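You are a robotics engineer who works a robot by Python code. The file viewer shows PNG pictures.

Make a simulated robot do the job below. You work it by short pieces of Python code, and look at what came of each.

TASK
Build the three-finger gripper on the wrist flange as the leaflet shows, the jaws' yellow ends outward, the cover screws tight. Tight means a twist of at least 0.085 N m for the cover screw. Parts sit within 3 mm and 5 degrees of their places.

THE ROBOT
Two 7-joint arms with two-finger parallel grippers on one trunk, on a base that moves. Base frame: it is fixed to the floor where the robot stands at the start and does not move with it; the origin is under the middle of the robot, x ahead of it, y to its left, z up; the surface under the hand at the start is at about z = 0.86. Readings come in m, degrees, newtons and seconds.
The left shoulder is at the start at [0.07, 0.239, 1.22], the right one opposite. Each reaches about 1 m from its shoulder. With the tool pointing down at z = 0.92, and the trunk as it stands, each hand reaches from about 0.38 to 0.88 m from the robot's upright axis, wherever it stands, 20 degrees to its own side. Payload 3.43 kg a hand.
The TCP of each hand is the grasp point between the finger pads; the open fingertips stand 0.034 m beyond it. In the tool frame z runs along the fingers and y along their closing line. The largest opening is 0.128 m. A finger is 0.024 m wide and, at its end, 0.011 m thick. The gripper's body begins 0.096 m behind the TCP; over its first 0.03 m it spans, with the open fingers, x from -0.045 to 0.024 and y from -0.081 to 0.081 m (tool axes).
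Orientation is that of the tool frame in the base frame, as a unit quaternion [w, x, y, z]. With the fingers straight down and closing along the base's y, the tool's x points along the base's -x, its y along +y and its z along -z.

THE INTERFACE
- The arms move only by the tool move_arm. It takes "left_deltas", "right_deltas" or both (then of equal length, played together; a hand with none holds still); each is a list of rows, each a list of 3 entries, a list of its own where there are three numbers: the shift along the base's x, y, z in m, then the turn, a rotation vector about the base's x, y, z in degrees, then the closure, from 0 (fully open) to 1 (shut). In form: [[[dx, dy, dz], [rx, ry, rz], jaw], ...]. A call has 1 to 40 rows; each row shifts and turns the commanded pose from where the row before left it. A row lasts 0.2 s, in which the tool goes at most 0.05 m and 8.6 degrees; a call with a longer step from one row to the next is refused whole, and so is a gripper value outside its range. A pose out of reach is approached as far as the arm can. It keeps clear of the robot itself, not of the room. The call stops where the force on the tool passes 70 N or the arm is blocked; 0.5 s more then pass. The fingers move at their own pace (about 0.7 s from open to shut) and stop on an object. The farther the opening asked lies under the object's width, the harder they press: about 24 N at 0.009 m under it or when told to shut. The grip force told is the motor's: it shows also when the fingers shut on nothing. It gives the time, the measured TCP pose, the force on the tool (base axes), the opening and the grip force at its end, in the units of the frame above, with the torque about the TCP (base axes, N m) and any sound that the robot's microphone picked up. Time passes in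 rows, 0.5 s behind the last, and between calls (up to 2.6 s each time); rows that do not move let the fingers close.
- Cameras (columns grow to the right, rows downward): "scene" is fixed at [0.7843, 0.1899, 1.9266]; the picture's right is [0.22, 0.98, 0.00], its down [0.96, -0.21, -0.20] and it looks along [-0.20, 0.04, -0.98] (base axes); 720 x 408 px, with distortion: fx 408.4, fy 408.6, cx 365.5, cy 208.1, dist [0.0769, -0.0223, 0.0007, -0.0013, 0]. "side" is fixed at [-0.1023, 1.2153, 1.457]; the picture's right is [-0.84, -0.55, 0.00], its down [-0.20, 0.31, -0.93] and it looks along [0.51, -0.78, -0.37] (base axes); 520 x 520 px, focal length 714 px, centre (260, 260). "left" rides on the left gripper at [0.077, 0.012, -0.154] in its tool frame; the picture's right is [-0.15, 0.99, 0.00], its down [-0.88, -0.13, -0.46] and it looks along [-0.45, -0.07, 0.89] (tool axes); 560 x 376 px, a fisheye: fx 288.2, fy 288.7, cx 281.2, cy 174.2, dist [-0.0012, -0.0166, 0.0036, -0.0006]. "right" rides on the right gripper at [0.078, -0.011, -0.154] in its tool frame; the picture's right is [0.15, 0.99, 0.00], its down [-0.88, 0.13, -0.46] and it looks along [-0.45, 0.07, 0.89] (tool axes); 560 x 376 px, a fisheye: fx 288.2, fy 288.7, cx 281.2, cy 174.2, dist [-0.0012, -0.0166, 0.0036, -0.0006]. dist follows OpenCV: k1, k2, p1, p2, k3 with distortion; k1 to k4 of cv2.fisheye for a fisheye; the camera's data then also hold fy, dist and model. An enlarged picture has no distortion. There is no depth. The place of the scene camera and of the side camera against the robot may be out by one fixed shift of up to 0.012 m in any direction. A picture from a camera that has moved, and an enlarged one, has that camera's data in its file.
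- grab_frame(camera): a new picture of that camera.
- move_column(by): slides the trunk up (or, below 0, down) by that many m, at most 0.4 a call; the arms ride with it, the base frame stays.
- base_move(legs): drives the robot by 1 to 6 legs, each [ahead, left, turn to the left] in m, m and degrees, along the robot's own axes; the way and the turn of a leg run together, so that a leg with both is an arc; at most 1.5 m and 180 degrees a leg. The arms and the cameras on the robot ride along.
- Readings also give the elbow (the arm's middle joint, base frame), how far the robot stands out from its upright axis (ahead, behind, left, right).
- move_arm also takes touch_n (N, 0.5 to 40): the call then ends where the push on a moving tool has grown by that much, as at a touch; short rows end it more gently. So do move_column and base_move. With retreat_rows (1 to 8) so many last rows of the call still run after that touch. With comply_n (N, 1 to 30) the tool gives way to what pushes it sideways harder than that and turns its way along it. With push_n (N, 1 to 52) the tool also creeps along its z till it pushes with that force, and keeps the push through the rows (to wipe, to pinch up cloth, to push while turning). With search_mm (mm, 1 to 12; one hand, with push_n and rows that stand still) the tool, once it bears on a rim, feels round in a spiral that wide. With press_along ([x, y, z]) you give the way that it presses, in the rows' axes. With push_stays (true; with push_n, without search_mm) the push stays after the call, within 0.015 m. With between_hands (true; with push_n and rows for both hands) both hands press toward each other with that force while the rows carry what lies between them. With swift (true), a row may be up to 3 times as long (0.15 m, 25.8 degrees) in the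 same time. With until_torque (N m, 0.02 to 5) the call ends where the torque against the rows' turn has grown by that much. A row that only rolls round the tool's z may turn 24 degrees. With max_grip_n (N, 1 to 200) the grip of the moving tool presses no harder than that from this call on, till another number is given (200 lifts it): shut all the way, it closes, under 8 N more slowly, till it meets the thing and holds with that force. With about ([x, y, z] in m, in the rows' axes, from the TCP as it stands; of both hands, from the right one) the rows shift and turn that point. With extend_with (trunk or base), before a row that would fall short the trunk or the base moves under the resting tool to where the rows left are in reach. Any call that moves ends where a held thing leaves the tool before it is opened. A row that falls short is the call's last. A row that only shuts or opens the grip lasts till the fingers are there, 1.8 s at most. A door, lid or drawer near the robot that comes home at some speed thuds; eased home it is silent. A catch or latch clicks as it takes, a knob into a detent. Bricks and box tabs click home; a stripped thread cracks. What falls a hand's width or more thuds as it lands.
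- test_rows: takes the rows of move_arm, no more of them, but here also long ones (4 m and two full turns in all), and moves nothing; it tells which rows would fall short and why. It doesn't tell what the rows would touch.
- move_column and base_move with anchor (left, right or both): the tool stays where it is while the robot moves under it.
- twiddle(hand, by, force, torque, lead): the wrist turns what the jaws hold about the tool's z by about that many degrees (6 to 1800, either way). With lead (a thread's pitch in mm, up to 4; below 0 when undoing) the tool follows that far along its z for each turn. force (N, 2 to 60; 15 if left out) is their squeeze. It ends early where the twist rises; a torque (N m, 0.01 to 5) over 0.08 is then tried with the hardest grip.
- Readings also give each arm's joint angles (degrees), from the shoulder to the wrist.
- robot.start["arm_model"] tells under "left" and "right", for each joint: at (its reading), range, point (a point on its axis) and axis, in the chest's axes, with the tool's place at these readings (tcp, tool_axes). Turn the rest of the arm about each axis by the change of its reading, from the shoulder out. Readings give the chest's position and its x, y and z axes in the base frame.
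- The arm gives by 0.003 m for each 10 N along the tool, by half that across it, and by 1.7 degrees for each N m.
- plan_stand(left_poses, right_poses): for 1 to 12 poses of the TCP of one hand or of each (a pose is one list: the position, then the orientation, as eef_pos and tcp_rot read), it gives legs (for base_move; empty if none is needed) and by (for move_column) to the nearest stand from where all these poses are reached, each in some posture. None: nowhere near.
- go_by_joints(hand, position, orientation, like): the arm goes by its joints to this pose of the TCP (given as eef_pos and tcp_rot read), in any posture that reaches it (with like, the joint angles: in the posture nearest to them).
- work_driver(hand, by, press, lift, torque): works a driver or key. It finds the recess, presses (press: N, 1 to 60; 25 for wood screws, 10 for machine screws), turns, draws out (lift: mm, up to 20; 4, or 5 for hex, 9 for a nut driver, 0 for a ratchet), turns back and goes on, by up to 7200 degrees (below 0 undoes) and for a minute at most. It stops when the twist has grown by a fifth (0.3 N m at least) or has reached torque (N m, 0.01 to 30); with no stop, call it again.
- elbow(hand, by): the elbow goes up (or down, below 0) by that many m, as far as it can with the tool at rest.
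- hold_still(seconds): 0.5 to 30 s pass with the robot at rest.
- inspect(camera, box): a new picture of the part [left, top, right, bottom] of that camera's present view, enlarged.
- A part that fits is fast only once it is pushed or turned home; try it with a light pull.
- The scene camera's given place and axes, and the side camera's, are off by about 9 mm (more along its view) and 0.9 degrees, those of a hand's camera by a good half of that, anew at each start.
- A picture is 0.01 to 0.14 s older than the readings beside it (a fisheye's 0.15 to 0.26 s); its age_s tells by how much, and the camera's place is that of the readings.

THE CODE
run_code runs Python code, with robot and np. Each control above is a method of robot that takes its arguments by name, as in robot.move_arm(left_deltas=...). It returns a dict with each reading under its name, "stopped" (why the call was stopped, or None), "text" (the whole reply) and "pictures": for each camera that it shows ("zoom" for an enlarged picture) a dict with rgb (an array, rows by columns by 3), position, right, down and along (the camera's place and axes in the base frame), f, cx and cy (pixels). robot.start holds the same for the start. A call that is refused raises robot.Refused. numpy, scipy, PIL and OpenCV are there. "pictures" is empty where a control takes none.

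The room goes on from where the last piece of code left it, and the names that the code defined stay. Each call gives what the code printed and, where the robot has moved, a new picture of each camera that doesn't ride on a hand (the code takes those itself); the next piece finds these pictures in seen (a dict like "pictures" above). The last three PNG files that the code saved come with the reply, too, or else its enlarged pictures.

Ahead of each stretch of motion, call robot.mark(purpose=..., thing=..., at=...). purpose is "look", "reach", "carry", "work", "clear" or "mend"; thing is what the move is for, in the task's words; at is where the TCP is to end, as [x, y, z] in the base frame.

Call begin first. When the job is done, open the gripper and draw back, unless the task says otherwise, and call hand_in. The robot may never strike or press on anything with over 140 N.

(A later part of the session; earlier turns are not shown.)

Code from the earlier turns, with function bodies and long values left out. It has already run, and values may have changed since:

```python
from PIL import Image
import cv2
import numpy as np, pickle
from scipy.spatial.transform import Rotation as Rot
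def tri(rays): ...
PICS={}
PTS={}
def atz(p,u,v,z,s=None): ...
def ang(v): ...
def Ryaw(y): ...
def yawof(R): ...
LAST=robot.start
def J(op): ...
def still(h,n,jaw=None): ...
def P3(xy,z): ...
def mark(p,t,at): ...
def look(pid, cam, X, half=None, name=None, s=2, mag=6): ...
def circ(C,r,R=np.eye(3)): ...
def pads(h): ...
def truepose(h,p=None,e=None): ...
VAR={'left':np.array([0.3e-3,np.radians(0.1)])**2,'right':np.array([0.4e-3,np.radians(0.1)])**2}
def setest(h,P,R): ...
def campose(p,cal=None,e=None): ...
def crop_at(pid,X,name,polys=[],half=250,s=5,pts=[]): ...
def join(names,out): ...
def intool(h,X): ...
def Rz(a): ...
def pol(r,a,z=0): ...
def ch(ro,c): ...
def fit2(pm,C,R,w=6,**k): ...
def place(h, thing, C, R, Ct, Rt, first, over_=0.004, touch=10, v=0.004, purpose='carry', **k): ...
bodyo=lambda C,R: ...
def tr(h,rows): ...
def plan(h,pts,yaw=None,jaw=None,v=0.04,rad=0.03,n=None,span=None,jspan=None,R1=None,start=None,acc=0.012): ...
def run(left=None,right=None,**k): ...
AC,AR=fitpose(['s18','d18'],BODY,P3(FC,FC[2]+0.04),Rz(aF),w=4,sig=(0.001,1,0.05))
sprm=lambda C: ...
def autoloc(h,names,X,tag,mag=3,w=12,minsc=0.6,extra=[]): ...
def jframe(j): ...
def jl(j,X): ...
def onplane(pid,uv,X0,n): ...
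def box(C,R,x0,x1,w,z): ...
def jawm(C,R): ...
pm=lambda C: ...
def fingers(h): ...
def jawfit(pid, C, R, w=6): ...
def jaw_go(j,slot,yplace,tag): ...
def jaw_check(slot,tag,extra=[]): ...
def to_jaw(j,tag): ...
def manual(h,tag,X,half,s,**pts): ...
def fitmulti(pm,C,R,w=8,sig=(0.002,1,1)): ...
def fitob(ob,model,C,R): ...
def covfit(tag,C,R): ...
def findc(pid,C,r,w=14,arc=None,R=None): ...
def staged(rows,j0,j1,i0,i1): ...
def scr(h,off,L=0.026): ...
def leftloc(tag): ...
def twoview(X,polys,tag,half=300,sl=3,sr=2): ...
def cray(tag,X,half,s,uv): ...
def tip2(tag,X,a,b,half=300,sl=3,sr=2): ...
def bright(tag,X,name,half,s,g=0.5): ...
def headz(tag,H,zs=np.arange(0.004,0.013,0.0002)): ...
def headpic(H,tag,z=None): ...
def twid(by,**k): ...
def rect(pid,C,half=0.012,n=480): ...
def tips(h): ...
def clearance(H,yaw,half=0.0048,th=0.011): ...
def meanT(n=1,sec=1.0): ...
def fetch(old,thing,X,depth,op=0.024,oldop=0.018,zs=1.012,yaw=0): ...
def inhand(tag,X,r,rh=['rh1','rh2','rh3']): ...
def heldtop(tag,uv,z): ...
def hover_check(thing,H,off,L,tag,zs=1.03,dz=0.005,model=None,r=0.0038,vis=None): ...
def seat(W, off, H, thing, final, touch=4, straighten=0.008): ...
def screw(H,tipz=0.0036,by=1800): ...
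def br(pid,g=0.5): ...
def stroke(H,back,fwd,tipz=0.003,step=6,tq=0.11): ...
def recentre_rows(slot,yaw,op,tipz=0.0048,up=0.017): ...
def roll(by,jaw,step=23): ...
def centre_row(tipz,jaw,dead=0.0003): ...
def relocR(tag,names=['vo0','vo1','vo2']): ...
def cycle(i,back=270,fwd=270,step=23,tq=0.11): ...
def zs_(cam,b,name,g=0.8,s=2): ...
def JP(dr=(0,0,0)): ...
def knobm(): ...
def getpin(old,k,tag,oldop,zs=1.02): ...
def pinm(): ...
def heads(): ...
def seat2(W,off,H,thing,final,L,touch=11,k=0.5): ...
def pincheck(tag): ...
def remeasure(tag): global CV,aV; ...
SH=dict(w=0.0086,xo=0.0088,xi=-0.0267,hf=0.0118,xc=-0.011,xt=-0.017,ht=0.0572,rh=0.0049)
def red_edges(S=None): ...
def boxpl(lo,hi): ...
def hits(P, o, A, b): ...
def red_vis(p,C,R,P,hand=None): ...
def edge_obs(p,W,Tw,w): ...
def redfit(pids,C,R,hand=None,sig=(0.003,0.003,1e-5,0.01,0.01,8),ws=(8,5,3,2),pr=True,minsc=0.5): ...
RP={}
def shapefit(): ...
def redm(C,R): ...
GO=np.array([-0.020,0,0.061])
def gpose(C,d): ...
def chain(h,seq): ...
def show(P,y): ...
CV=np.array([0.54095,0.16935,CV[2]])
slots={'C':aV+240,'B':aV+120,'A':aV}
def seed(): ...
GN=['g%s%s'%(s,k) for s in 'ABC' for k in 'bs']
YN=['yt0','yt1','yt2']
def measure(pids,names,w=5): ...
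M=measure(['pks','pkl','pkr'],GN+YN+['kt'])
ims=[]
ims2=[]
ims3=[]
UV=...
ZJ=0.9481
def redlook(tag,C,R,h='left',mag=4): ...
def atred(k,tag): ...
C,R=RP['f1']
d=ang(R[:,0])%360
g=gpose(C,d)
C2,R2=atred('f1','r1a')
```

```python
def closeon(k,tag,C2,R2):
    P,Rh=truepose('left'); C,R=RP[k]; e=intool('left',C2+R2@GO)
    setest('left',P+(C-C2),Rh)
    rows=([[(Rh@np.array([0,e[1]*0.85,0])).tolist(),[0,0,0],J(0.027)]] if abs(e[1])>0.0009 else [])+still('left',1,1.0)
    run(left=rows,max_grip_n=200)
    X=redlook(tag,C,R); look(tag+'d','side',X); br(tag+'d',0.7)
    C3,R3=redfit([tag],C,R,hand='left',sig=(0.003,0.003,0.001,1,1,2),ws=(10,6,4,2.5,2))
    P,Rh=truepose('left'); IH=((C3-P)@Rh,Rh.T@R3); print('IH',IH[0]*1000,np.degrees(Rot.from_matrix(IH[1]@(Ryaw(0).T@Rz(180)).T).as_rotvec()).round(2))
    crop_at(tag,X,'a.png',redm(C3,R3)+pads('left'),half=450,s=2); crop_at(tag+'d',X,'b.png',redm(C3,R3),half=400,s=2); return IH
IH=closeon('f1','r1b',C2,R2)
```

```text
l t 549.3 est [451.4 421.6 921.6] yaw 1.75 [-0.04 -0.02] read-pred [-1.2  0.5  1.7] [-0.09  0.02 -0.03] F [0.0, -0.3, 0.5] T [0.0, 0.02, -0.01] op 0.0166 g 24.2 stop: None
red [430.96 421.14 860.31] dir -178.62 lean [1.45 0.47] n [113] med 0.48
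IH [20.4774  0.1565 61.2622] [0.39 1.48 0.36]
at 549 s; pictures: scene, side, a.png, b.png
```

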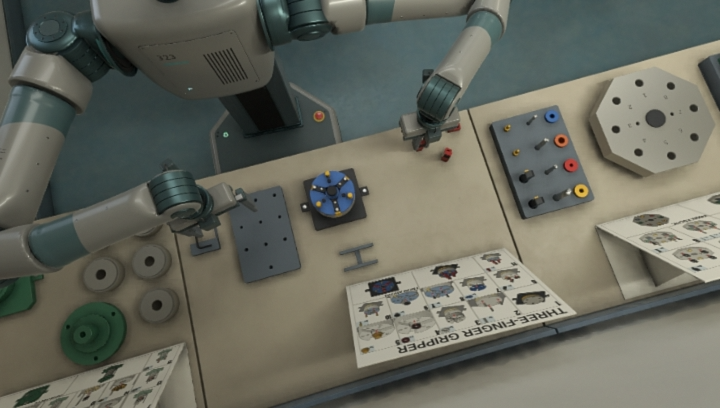

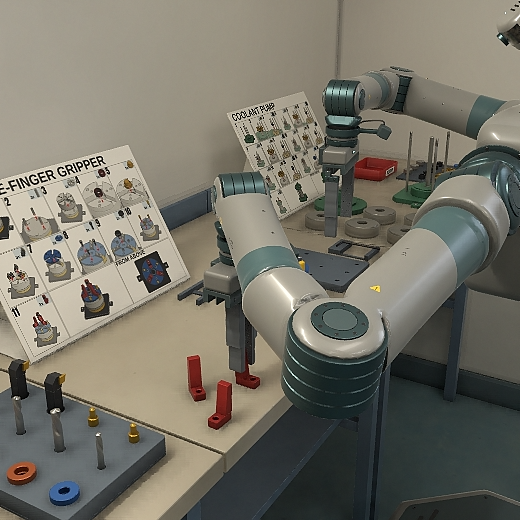

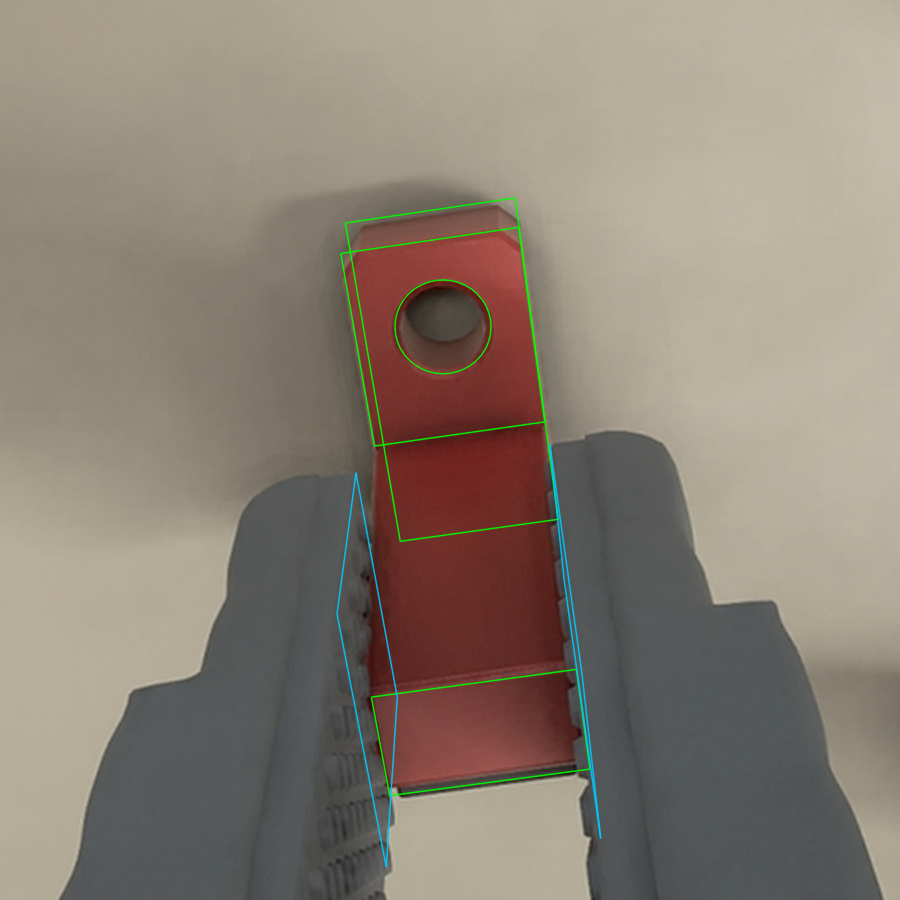

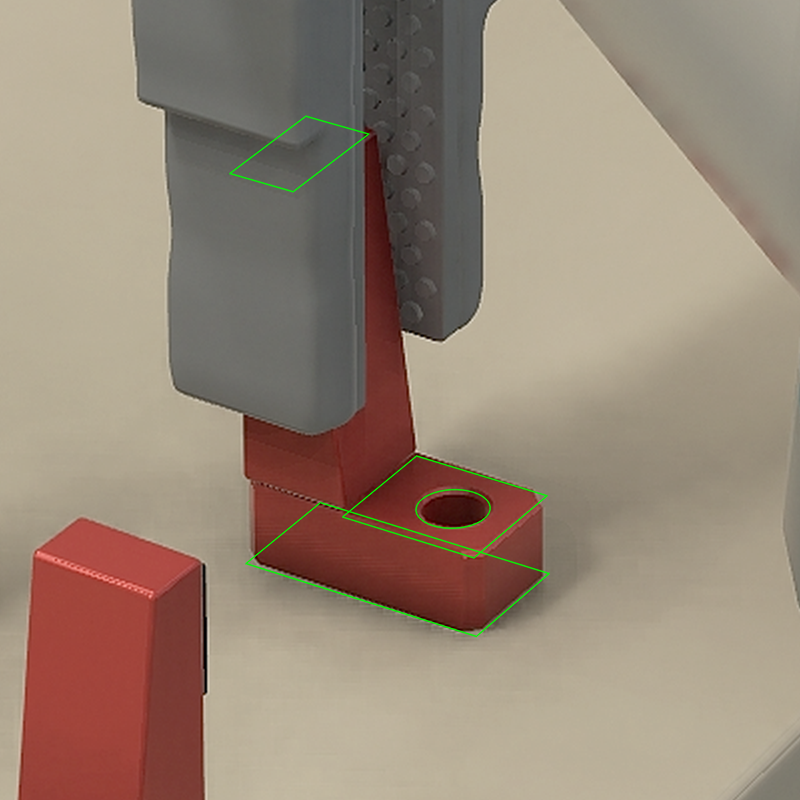

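```python
def inhandfit(tag,C,R):
    C3,R3=redfit([tag],C,R,hand='left',sig=(0.003,0.003,0.0005,0.05,0.05,2),ws=(8,5,3,2))
    P,Rh=truepose('left'); IH=((C3-P)@Rh,Rh.T@R3); print('IH',IH[0]*1000,np.degrees(Rot.from_matrix(IH[1]@(Ryaw(0).T@Rz(180)).T).as_rotvec()).round(2)); return IH
IH=inhandfit('r1b',*RP['f1'])
def held(): P,Rh=truepose('left'); return P+Rh@IH[0],Rh@IH[1]
def jawpose(s):
    b,sm=PTS['g%sb'%s],PTS['g%ss'%s]; a=slots[s]+0.5*((ang(b-sm)-slots[s]+180)%360-180); return P3((b+sm)/2+pol(0.009,a),ZJ),a
def redcarry(s,zs,via=[],yaw=None):
    Ct,a=jawpose(s); Rh=Rz(a)@IH[1].T; y=yawof(Rh); y+=360*np.round(((a-180 if yaw is None else yaw)-y)/360)
    hov=Ct+[0,0,0.016]-Ryaw(y)@IH[0]; P=truepose('left')[0]; mark('carry','red finger',hov)
    pts=[P3(P,0.985)]+list(via)+[P3(hov,zs),hov]
    return plan('left',pts,y,rad=0.035,span=(1,len(pts)-1))
rows=redcarry('C',1.052,via=[np.array([0.485,0.32,1.052])]); pp=truepose('left')[0]+np.cumsum([x[0] for x in rows],0); print((pp*1000).round())
print(robot.test_rows(left_deltas=rows)['text'])
```

```text
red [431.3  421.15 860.07] dir -178.45 lean [0. 0.] n [115] med 0.45
IH [20.1332  0.1618 61.5002] [-0.04  0.02  0.2 ]
[[ 451.  422.  927.]
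 [ 451.  422.  943.]
 [ 452.  419.  969.]
 [ 459.  399.  997.]
 [ 468.  370. 1019.]
 [ 477.  345. 1035.]
 [ 484.  320. 1046.]
 [ 491.  295. 1051.]
 [ 498.  269. 1052.]
 [ 506.  242. 1052.]
 [ 514.  211. 1052.]
 [ 523.  177. 1051.]
 [ 529.  152. 1045.]
 [ 531.  148. 1031.]
 [ 531.  148. 1026.]]
every row is in reach
at 549 s; pictures: scene, side
```

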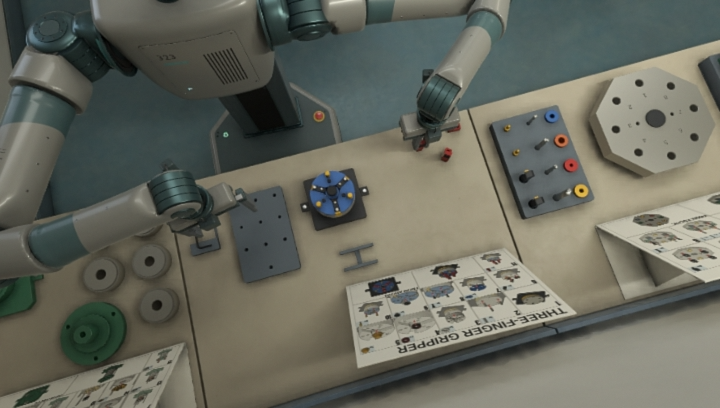

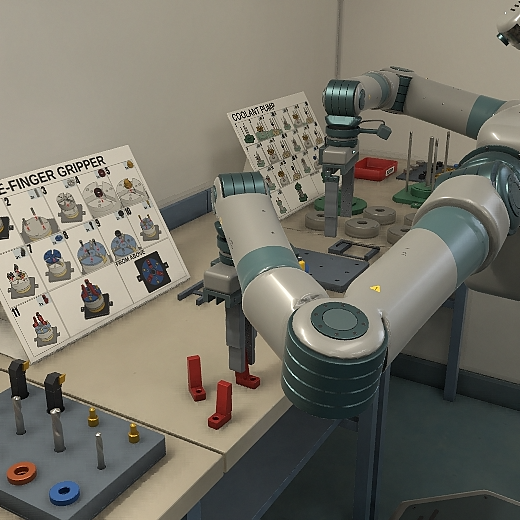

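```python
def redcheck(s,tag,names):
    Ct,a=jawpose(s)
    VAR['left']=np.array([1.2e-3,np.radians(0.25)])**2
    autoloc('left',names,Ct+pol(-0.015,a,0.01),tag+'l',mag=2.6,w=12,minsc=0.7)
    C,R=held(); X=redlook(tag+'h',C,R,mag=4); look(tag+'r','right',Ct+[0,0,0.012],mag=6); br(tag+'r',0.7); look(tag+'s','scene',Ct); look(tag+'d','side',Ct)
    C1,R1=redfit([tag+'h'],C,R,hand='left',sig=(0.002,0.002,0.0003,0.05,0.05,1.5),ws=(6,4,2))
    print('foot-target',((C1-Ct)*1000).round(2),'turn %.2f'%((ang(R1[:,0])-a+180)%360-180))
    pl=redm(C1,R1)+[(circ(PTS['g%sb'%s],0.0028),(255,0,255)),(circ(PTS['g%ss'%s],0.0018),(255,0,255))]+[(circ(PTS[k],0.0047),(0,255,255)) for k in YN]
    crop_at(tag+'h',X,'a.png',pl,half=450,s=2); crop_at(tag+'r',Ct+[0,0,0.015],'t1.png',pl,half=400,s=3); crop_at(tag+'s',Ct+[0,0,0.015],'t2.png',pl,half=400,s=4); join(['t1.png','t2.png'],'b.png')
    crop_at(tag+'d',Ct+[0,0,0.015],'c.png',pl,half=400,s=3); return C1,R1
rows=redcarry('C',1.06,via=[np.array([0.485,0.32,1.06])]); r=run(left=rows); print(r['left_joint angles'])
C1,R1=redcheck('C','r1c',['yt0','yt1','yt2','sh0','sh1','sh2'])
```

```text
l t 552.7 est [ 530.5  144.3 1027.6] yaw 63.25 [ 0.01 -0.16] read-pred [-0.1 -3.6  2. ] [ 0.02 -0.26 -0.19] F [-1.0, -0.3, -1.0] T [-0.02, -0.01, 0.01] op 0.0166 g 24.7 stop: None
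[-40.8, 142.1, 53.2, 133.8, 117.0, -64.7, 140.6]
r1cl [('yt0', [-4.4, -4.2], 1.24), ('yt1', [-3.2, -5.6], 1.18), ('yt2', [-6.8, -5.2], 1.15), ('sh0', [-3.8, -4.6], 1.31), ('sh1', [-3.2, -4.8], 1.16)]
loc left [ 530.5   147.1  1026.58] yaw 63.33 [ 0.15 -0.25] shift [ 0.    2.8  -1.02] [ 0.14 -0.09  0.08] res {'yt0': 0.5, 'yt1': 0.4, 'yt2': 1.4, 'sh0': 0.4, 'sh1': 0.7}
red [521.59 129.67 965.  ] dir -117.11 lean [-0.21 -0.15] n [116] med 0.37
foot-target [ 0.2  -0.29 16.9 ] turn -0.29
at 553 s; pictures: scene, side, a.png, b.png, c.png
```

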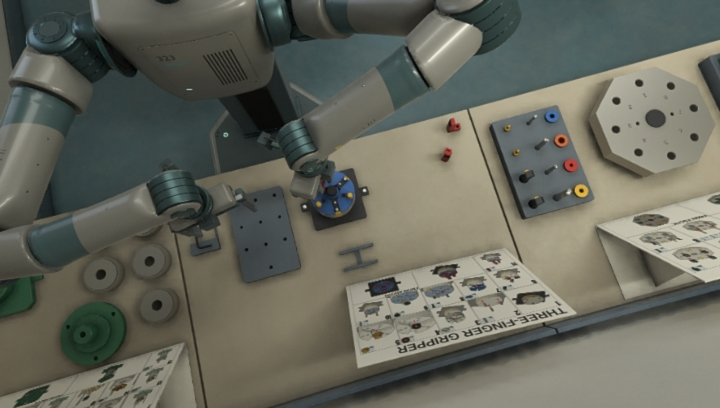

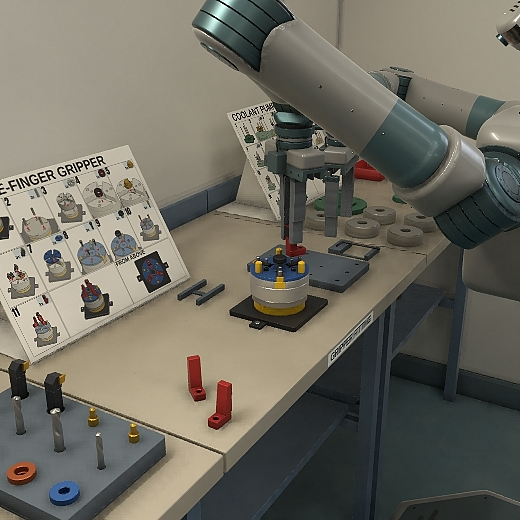

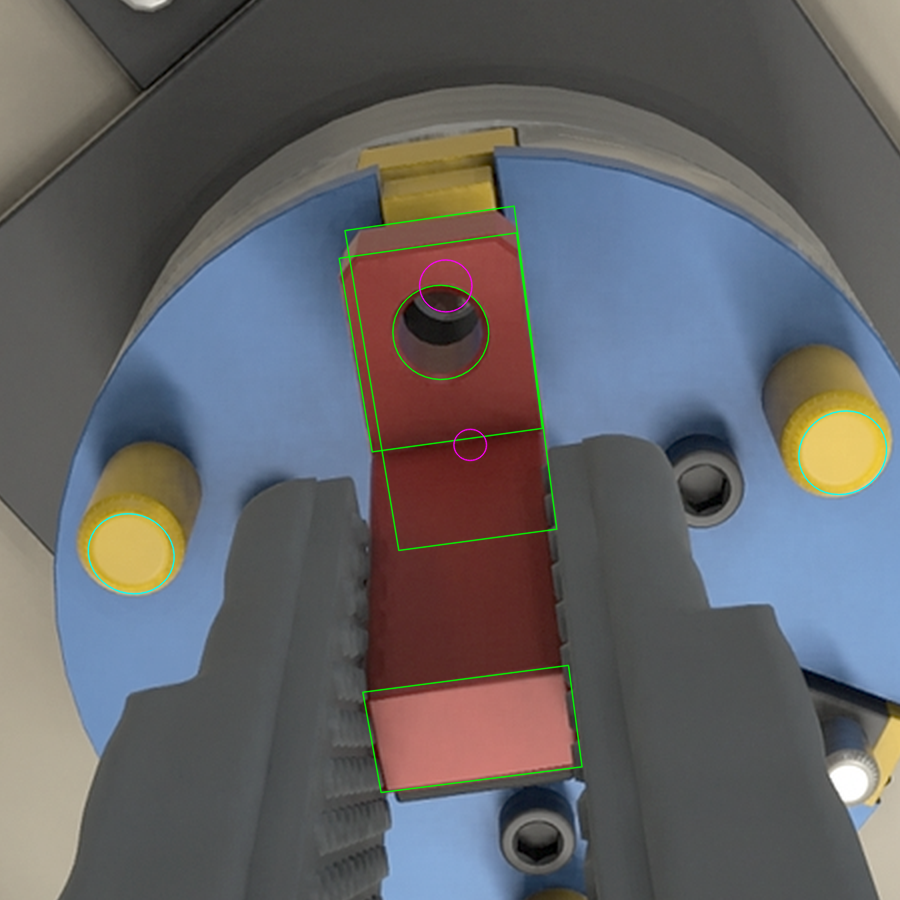

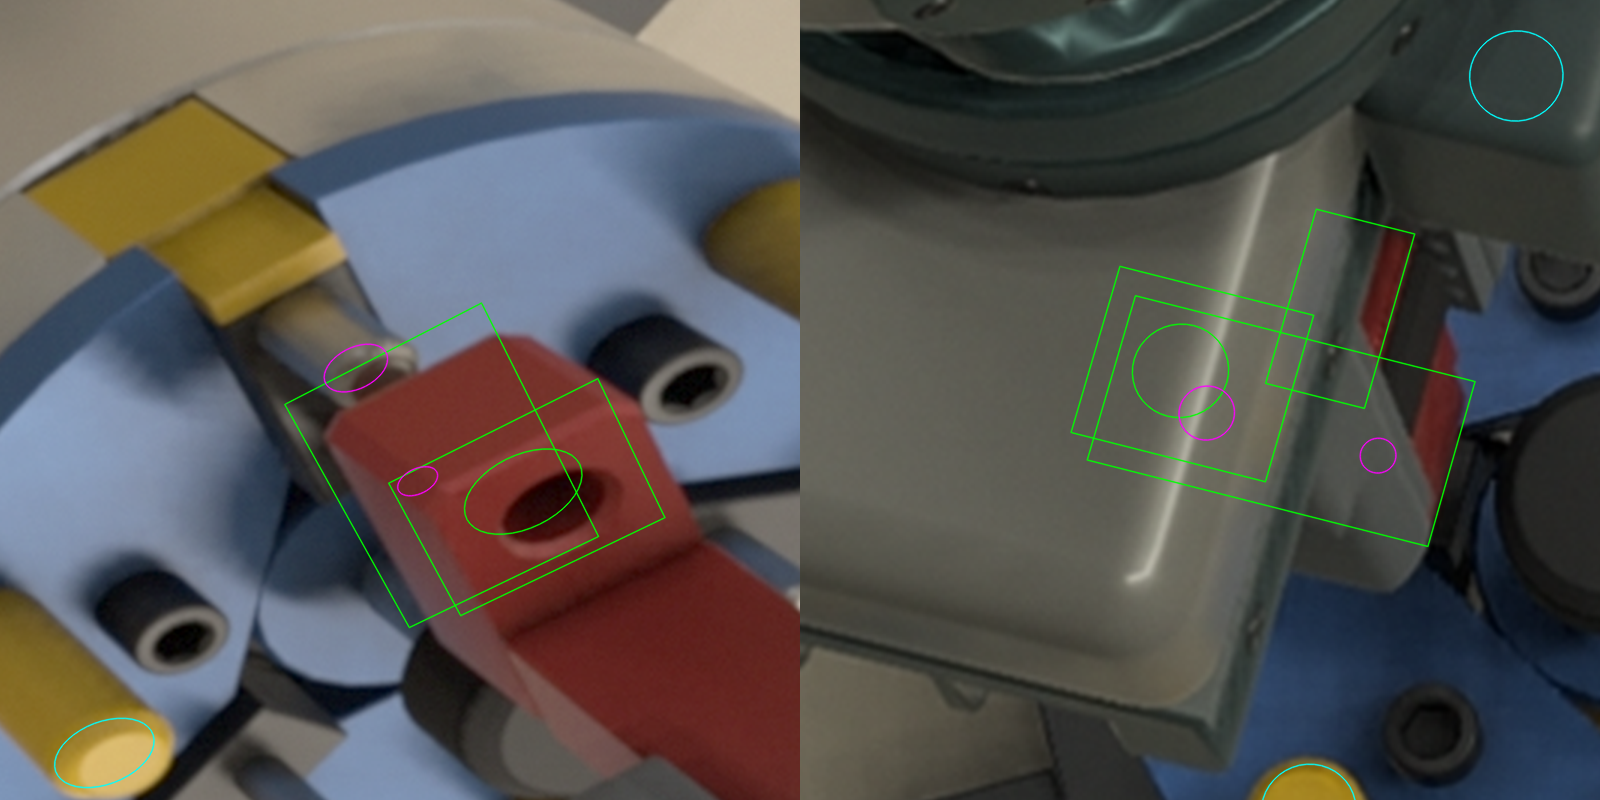

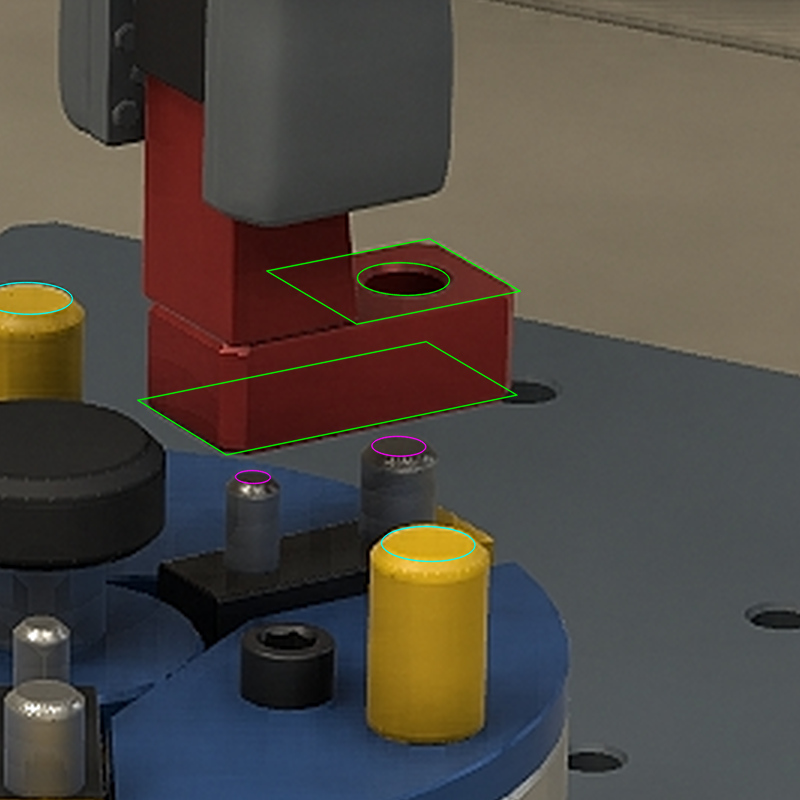

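```python
def redafter(s,tag,names):
    Ct,a=jawpose(s); VAR['left']=np.array([1.5e-3,np.radians(0.2)])**2
    autoloc('left',names,Ct+pol(-0.015,a,0.01),tag+'l',mag=2.6,w=12,minsc=0.7)
    C,R=held(); X=redlook(tag+'h',C,R,mag=4); look(tag+'d','side',Ct); br(tag+'d',0.7)
    C1,R1=redfit([tag+'h',tag+'d'],C,R,hand='left',sig=(0.002,0.002,0.002,0.5,0.5,1.5),ws=(6,4,2))
    print('foot-target',((C1-Ct)*1000).round(2),'turn %.2f'%((ang(R1[:,0])-a+180)%360-180),'r %.2f'%(np.linalg.norm((C1-CV)[:2])*1000))
    pl=redm(Ct,Rz(a)); crop_at(tag+'h',X,'a.png',pl,half=450,s=2); crop_at(tag+'d',Ct+[0,0,0.015],'c.png',pl,half=400,s=3); return C1,R1
Ct,a=jawpose('C')
r=place('left','red finger',C1,R1,Ct,Rz(a),first=0.004,over_=0.006,touch=11,v=0.003)
C2,R2=redafter('C','r1e',['yt0','yt1','yt2','sh0','sh1'])
```

```text
l t 554.9 est [ 530.5  147.1 1011.9] yaw 63.51 [ 0.12 -0.05] read-pred [0. 0. 0.] [-0.05  0.31  0.27] F [-1.4, 0.8, 0.7] T [0.08, 0.04, -0.01] op 0.0166 g 24.1 stop: stopped in row 8 (left hand): the force on the tool changed by as much as was asked; the commanded pose now lies on the row's line, as far along as the tool got
   >> heard: snap | stopped in row 8 (left hand): the force on the tool changed by as much as was asked; the commanded pose now lies on the row's line, as far along as the tool got
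left to go [ 0.1 -0.5  2.3]
r1el [('yt0', [0.8, 2.2], 1.11), ('yt1', [0.2, 2.4], 1.19), ('yt2', [-4.0, 1.8], 1.17), ('sh0', [-0.6, 2.6], 1.36), ('sh1', [0.6, 2.4], 1.13)]
loc left [ 530.27  147.19 1010.09] yaw 63.53 [ 0.11 -0.11] shift [-0.23  0.09 -1.81] [-0.   -0.06  0.02] res {'yt0': 1.4, 'yt1': 0.3, 'yt2': 2.7, 'sh0': 0.3, 'sh1': 0.7}
red [521.22 129.42 948.38] dir -116.77 lean [0.39 0.62] n [114, 93] med 0.47
foot-target [-0.17 -0.54  0.28] turn 0.05 r 44.54
at 555 s; pictures: scene, side, a.png, c.png
```

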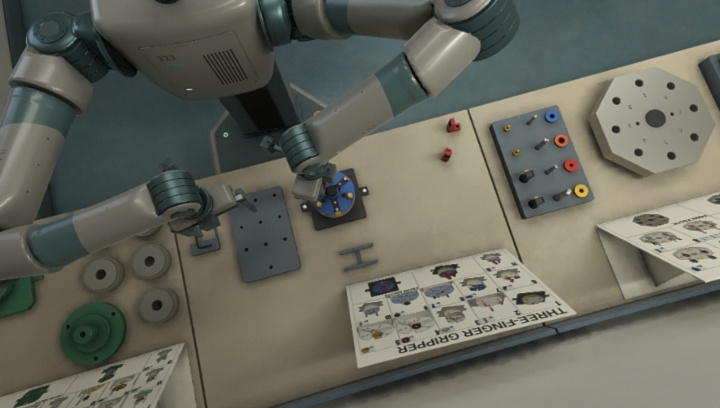

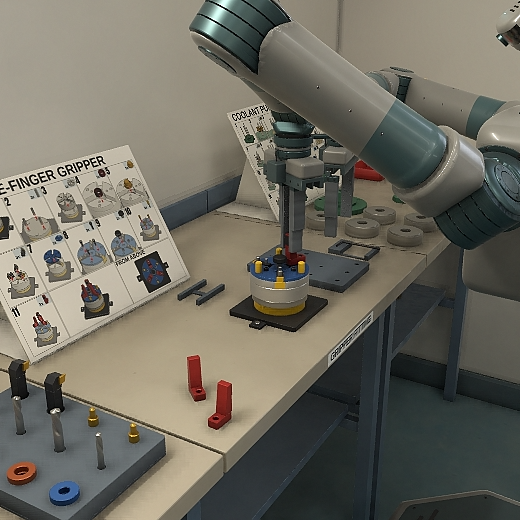

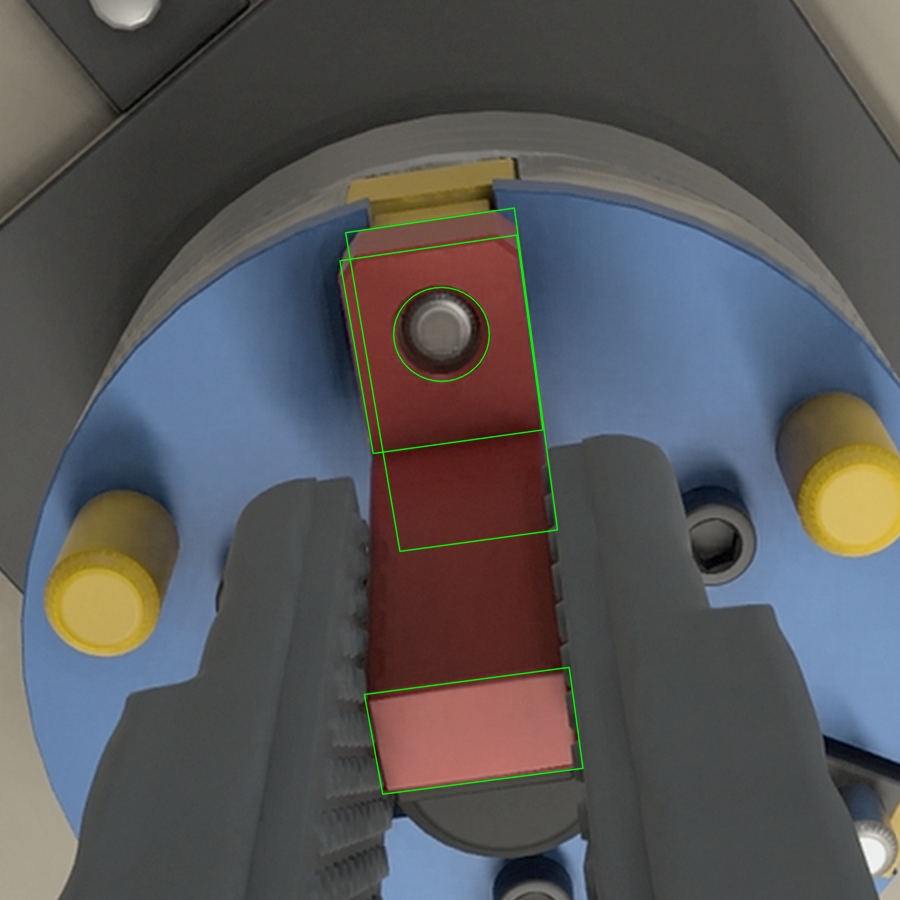

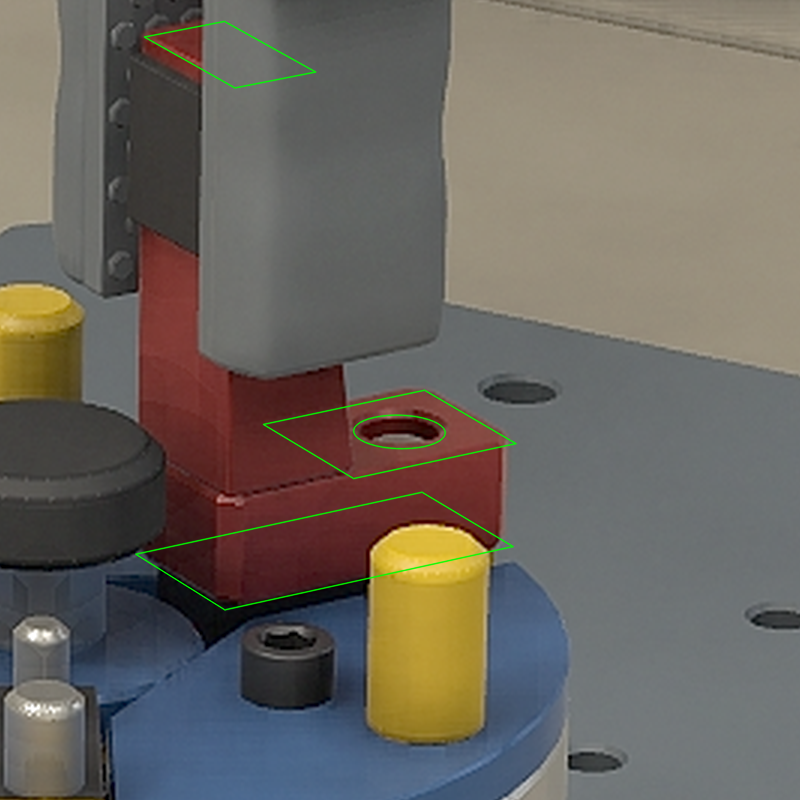

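```python
def tug(h,thing,d=0.0013):
    P=truepose(h)[0]; mark('work',thing,P+[0,0,d])
    r=run(**{h:[[[0,0,d],[0,0,0],1.0]]+still(h,3,1.0)}); print('mean force',r[h+'_mean force'],r[h+'_eef_pos']); return r
print(LAST['left_eef_pos']); r=tug('left','red finger')
look('r1fd','side',Ct); br('r1fd',0.7); crop_at('r1fd',Ct+[0,0,0.015],'c.png',redm(Ct,Rz(a)),half=400,s=3)
```

```text
[0.5305, 0.1471, 1.0119]
l t 555.8 est [ 530.3  147.2 1011.5] yaw 63.54 [ 0.1 -0.1] read-pred [-0.1 -0.1  1. ] [-0.11  0.11  0.07] F [-0.6, 0.7, -2.8] T [0.07, 0.02, -0.01] op 0.0166 g 24.2 stop: None
mean force [-0.8, 0.78, -1.96] [0.5302, 0.1471, 1.0124]
at 556 s; pictures: scene, side, c.png
```

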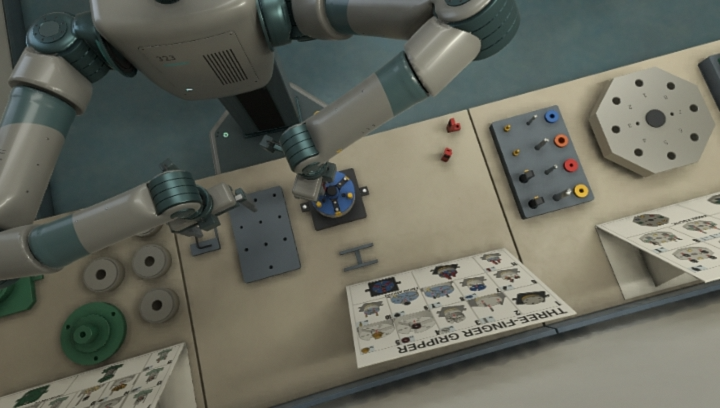

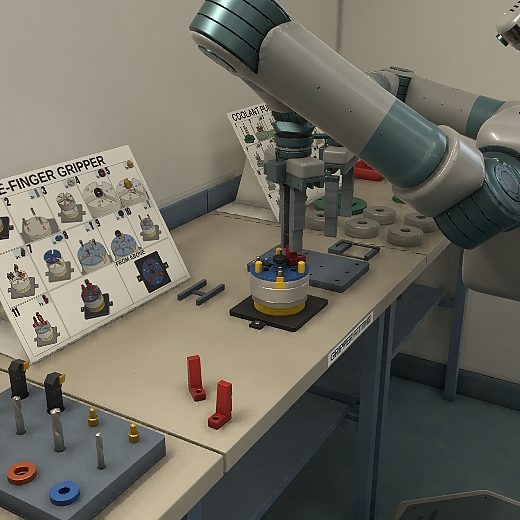

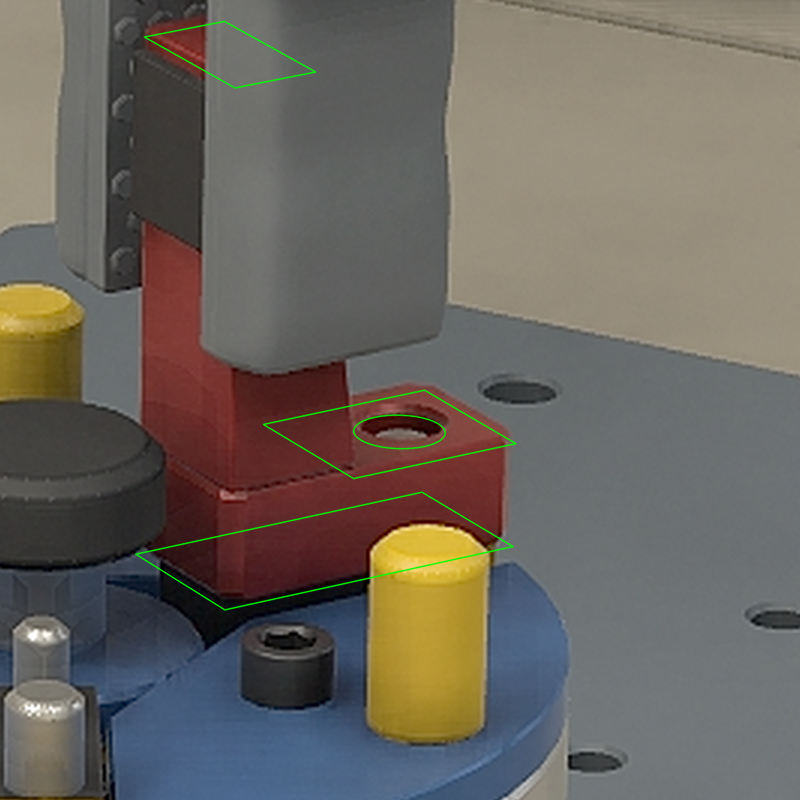

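```python
def nextred(k,yaw,tag,zs=1.075):
    P=truepose('left')[0]; mark('clear','red finger',P3(P,zs))
    run(left=still('left',1,J(0.026)))
    P=truepose('left')[0]; C,R=RP[k]; d=ang(R[:,0]); g=gpose(C,d); y=d-180; y+=360*np.round((yaw-y)/360); mark('reach','red finger',g)
    rows=plan('left',[P3(P,zs),P3(P*0.75+g*0.25,zs),P3(g,0.995),g],y,J(0.035),rad=0.022,span=(1,3),jspan=(1,3))
    pp=P+np.cumsum([x[0] for x in rows],0); print((pp*1000).round().tolist())
    r=run(left=rows); print(r['left_joint angles']); return atred(k,tag)
C2,R2=nextred('f3',-35,'r2a')
look('r2as','scene',AC); crop_at('r2as',AC,'b.png',JP()+redm(Ct,Rz(a)),half=450,s=3)
```

```text
l t 556.4 est [ 530.3  147.1 1011.6] yaw 63.54 [ 0.07 -0.09] read-pred [ 0.2 -1.1  0.9] [-0.2   0.04  0.06] F [0.2, -0.7, 0.1] T [0.0, -0.02, 0.0] op 0.0261 g 0.0 stop: None
[[530.0, 147.0, 1017.0], [530.0, 147.0, 1034.0], [530.0, 149.0, 1062.0], [527.0, 182.0, 1075.0], [524.0, 213.0, 1075.0], [521.0, 238.0, 1072.0], [519.0, 260.0, 1066.0], [517.0, 281.0, 1059.0], [515.0, 301.0, 1053.0], [512.0, 321.0, 1046.0], [510.0, 340.0, 1040.0], [508.0, 360.0, 1034.0], [506.0, 381.0, 1027.0], [504.0, 404.0, 1020.0], [501.0, 430.0, 1012.0], [498.0, 461.0, 1001.0], [496.0, 482.0, 972.0], [496.0, 482.0, 944.0], [496.0, 482.0, 927.0], [496.0, 482.0, 921.0]]
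l t 561.1 est [496.5 482.7 921.3] yaw -34.93 [0.13 0.14] read-pred [0.7 0.7 0.4] [0.18 0.18 0.06] F [-0.2, 0.0, 0.3] T [0.03, 0.0, 0.03] op 0.0349 g 0.0 stop: None
[-37.3, 85.2, 43.7, 124.8, 90.3, -97.6, -3.0]
red [479.63 495.38 864.73] dir 144.96 lean [0. 0.] n [183] med 0.54
in tool [ 1.1   0.69 -4.38] yaw diff -0.11
at 561 s; pictures: scene, side, a.png, b.png
```

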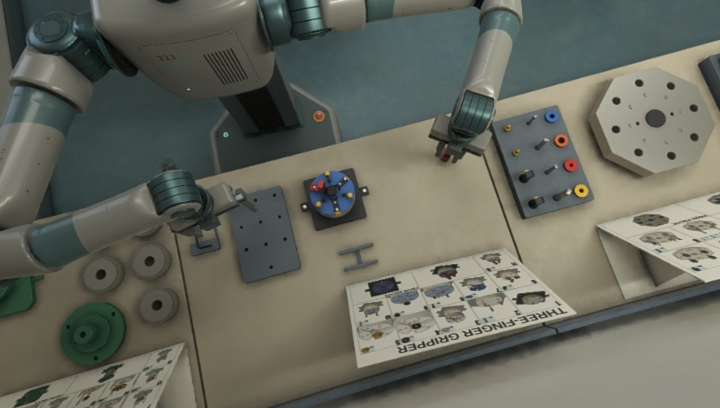

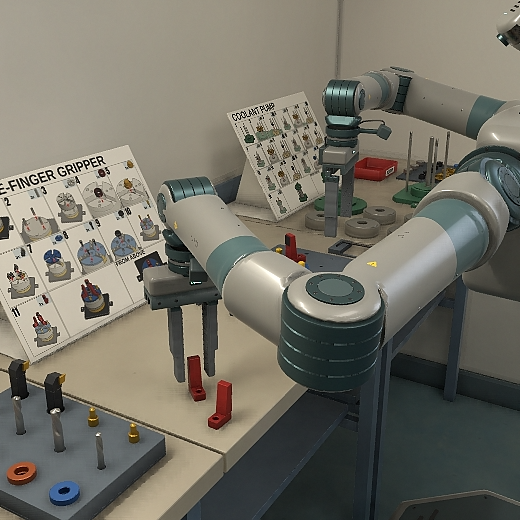

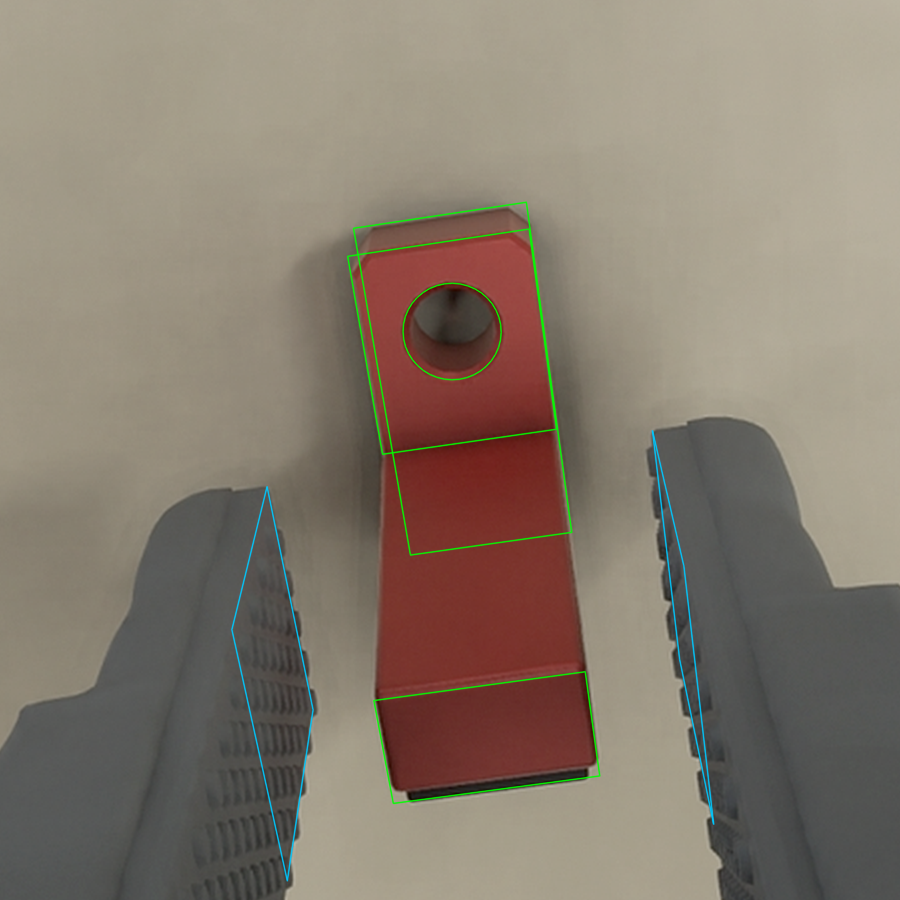

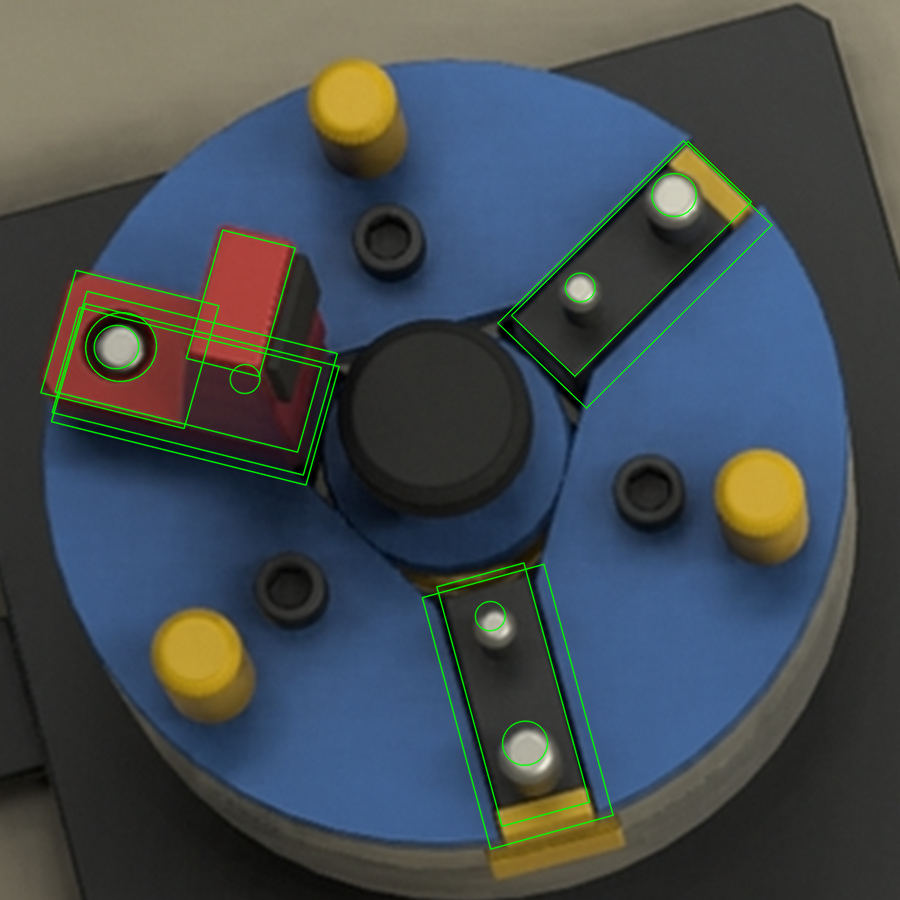

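```python
_rv=red_vis
def red_vis(p,C,R,P,hand=None):
    v=_rv(p,C,R,P,hand)
    if p['cam']=='left': v=v&~((P[:,2]>SH['ht']-1e-5)&((np.abs(P[:,0]-SH['xi'])<1e-5)|(np.abs(P[:,0]-SH['xt'])<1e-5)))
    return v
def atred(k,tag):
    C,R=RP[k]; X=redlook(tag,C,R); C2,R2=redfit([tag],C,R,hand='left',sig=(0.003,0.003,0.0003,0.01,0.01,1),ws=(12,8,5,3,2))
    print('in tool',(intool('left',C2+R2@GO)*1000).round(2),'yaw diff %.2f'%((ang(R2[:,0])-180-yawof(truepose('left')[1])+180)%360-180))
    crop_at(tag,X,'a.png',redm(C2,R2)+pads('left'),half=450,s=2); return C2,R2
def closeon(k,tag,C2,R2):
    P,Rh=truepose('left'); C,R=RP[k]; e=intool('left',C2+R2@GO)
    setest('left',P+(C-C2),Rh)
    rows=([[(Rh@np.array([0,e[1]*0.85,0])).tolist(),[0,0,0],J(0.027)]] if abs(e[1])>0.0011 else [])+still('left',1,1.0)
    run(left=rows)
    X=redlook(tag,C,R); look(tag+'d','side',X); br(tag+'d',0.7); IH=inhandfit(tag,C,R)
    P,Rh=truepose('left'); pl=redm(P+Rh@IH[0],Rh@IH[1])
    crop_at(tag,X,'a.png',pl,half=450,s=2); crop_at(tag+'d',X,'b.png',pl,half=400,s=2); return IH
C2,R2=atred('f3','r2a'); IH=closeon('f3','r2b',C2,R2)
```

```text
red [480.43 494.68 860.02] dir 144.88 lean [-0.  0.] n [160] med 0.49
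in tool [0.03 0.54 0.33] yaw diff -0.19
l t 561.6 est [496.2 482.3 921.3] yaw -34.92 [0.11 0.17] read-pred [ 1.2  1.4 -0. ] [-0.07  0.08  0.01] F [0.3, -0.2, 0.0] T [0.02, -0.02, 0.02] op 0.0172 g 24.0 stop: None
red [479.29 494.06 859.99] dir 144.64 lean [-0.  0.] n [94] med 0.33
IH [20.371   0.0068 61.4018] [-0.01 -0.2   0.44]
at 562 s; pictures: scene, side, a.png, b.png
```

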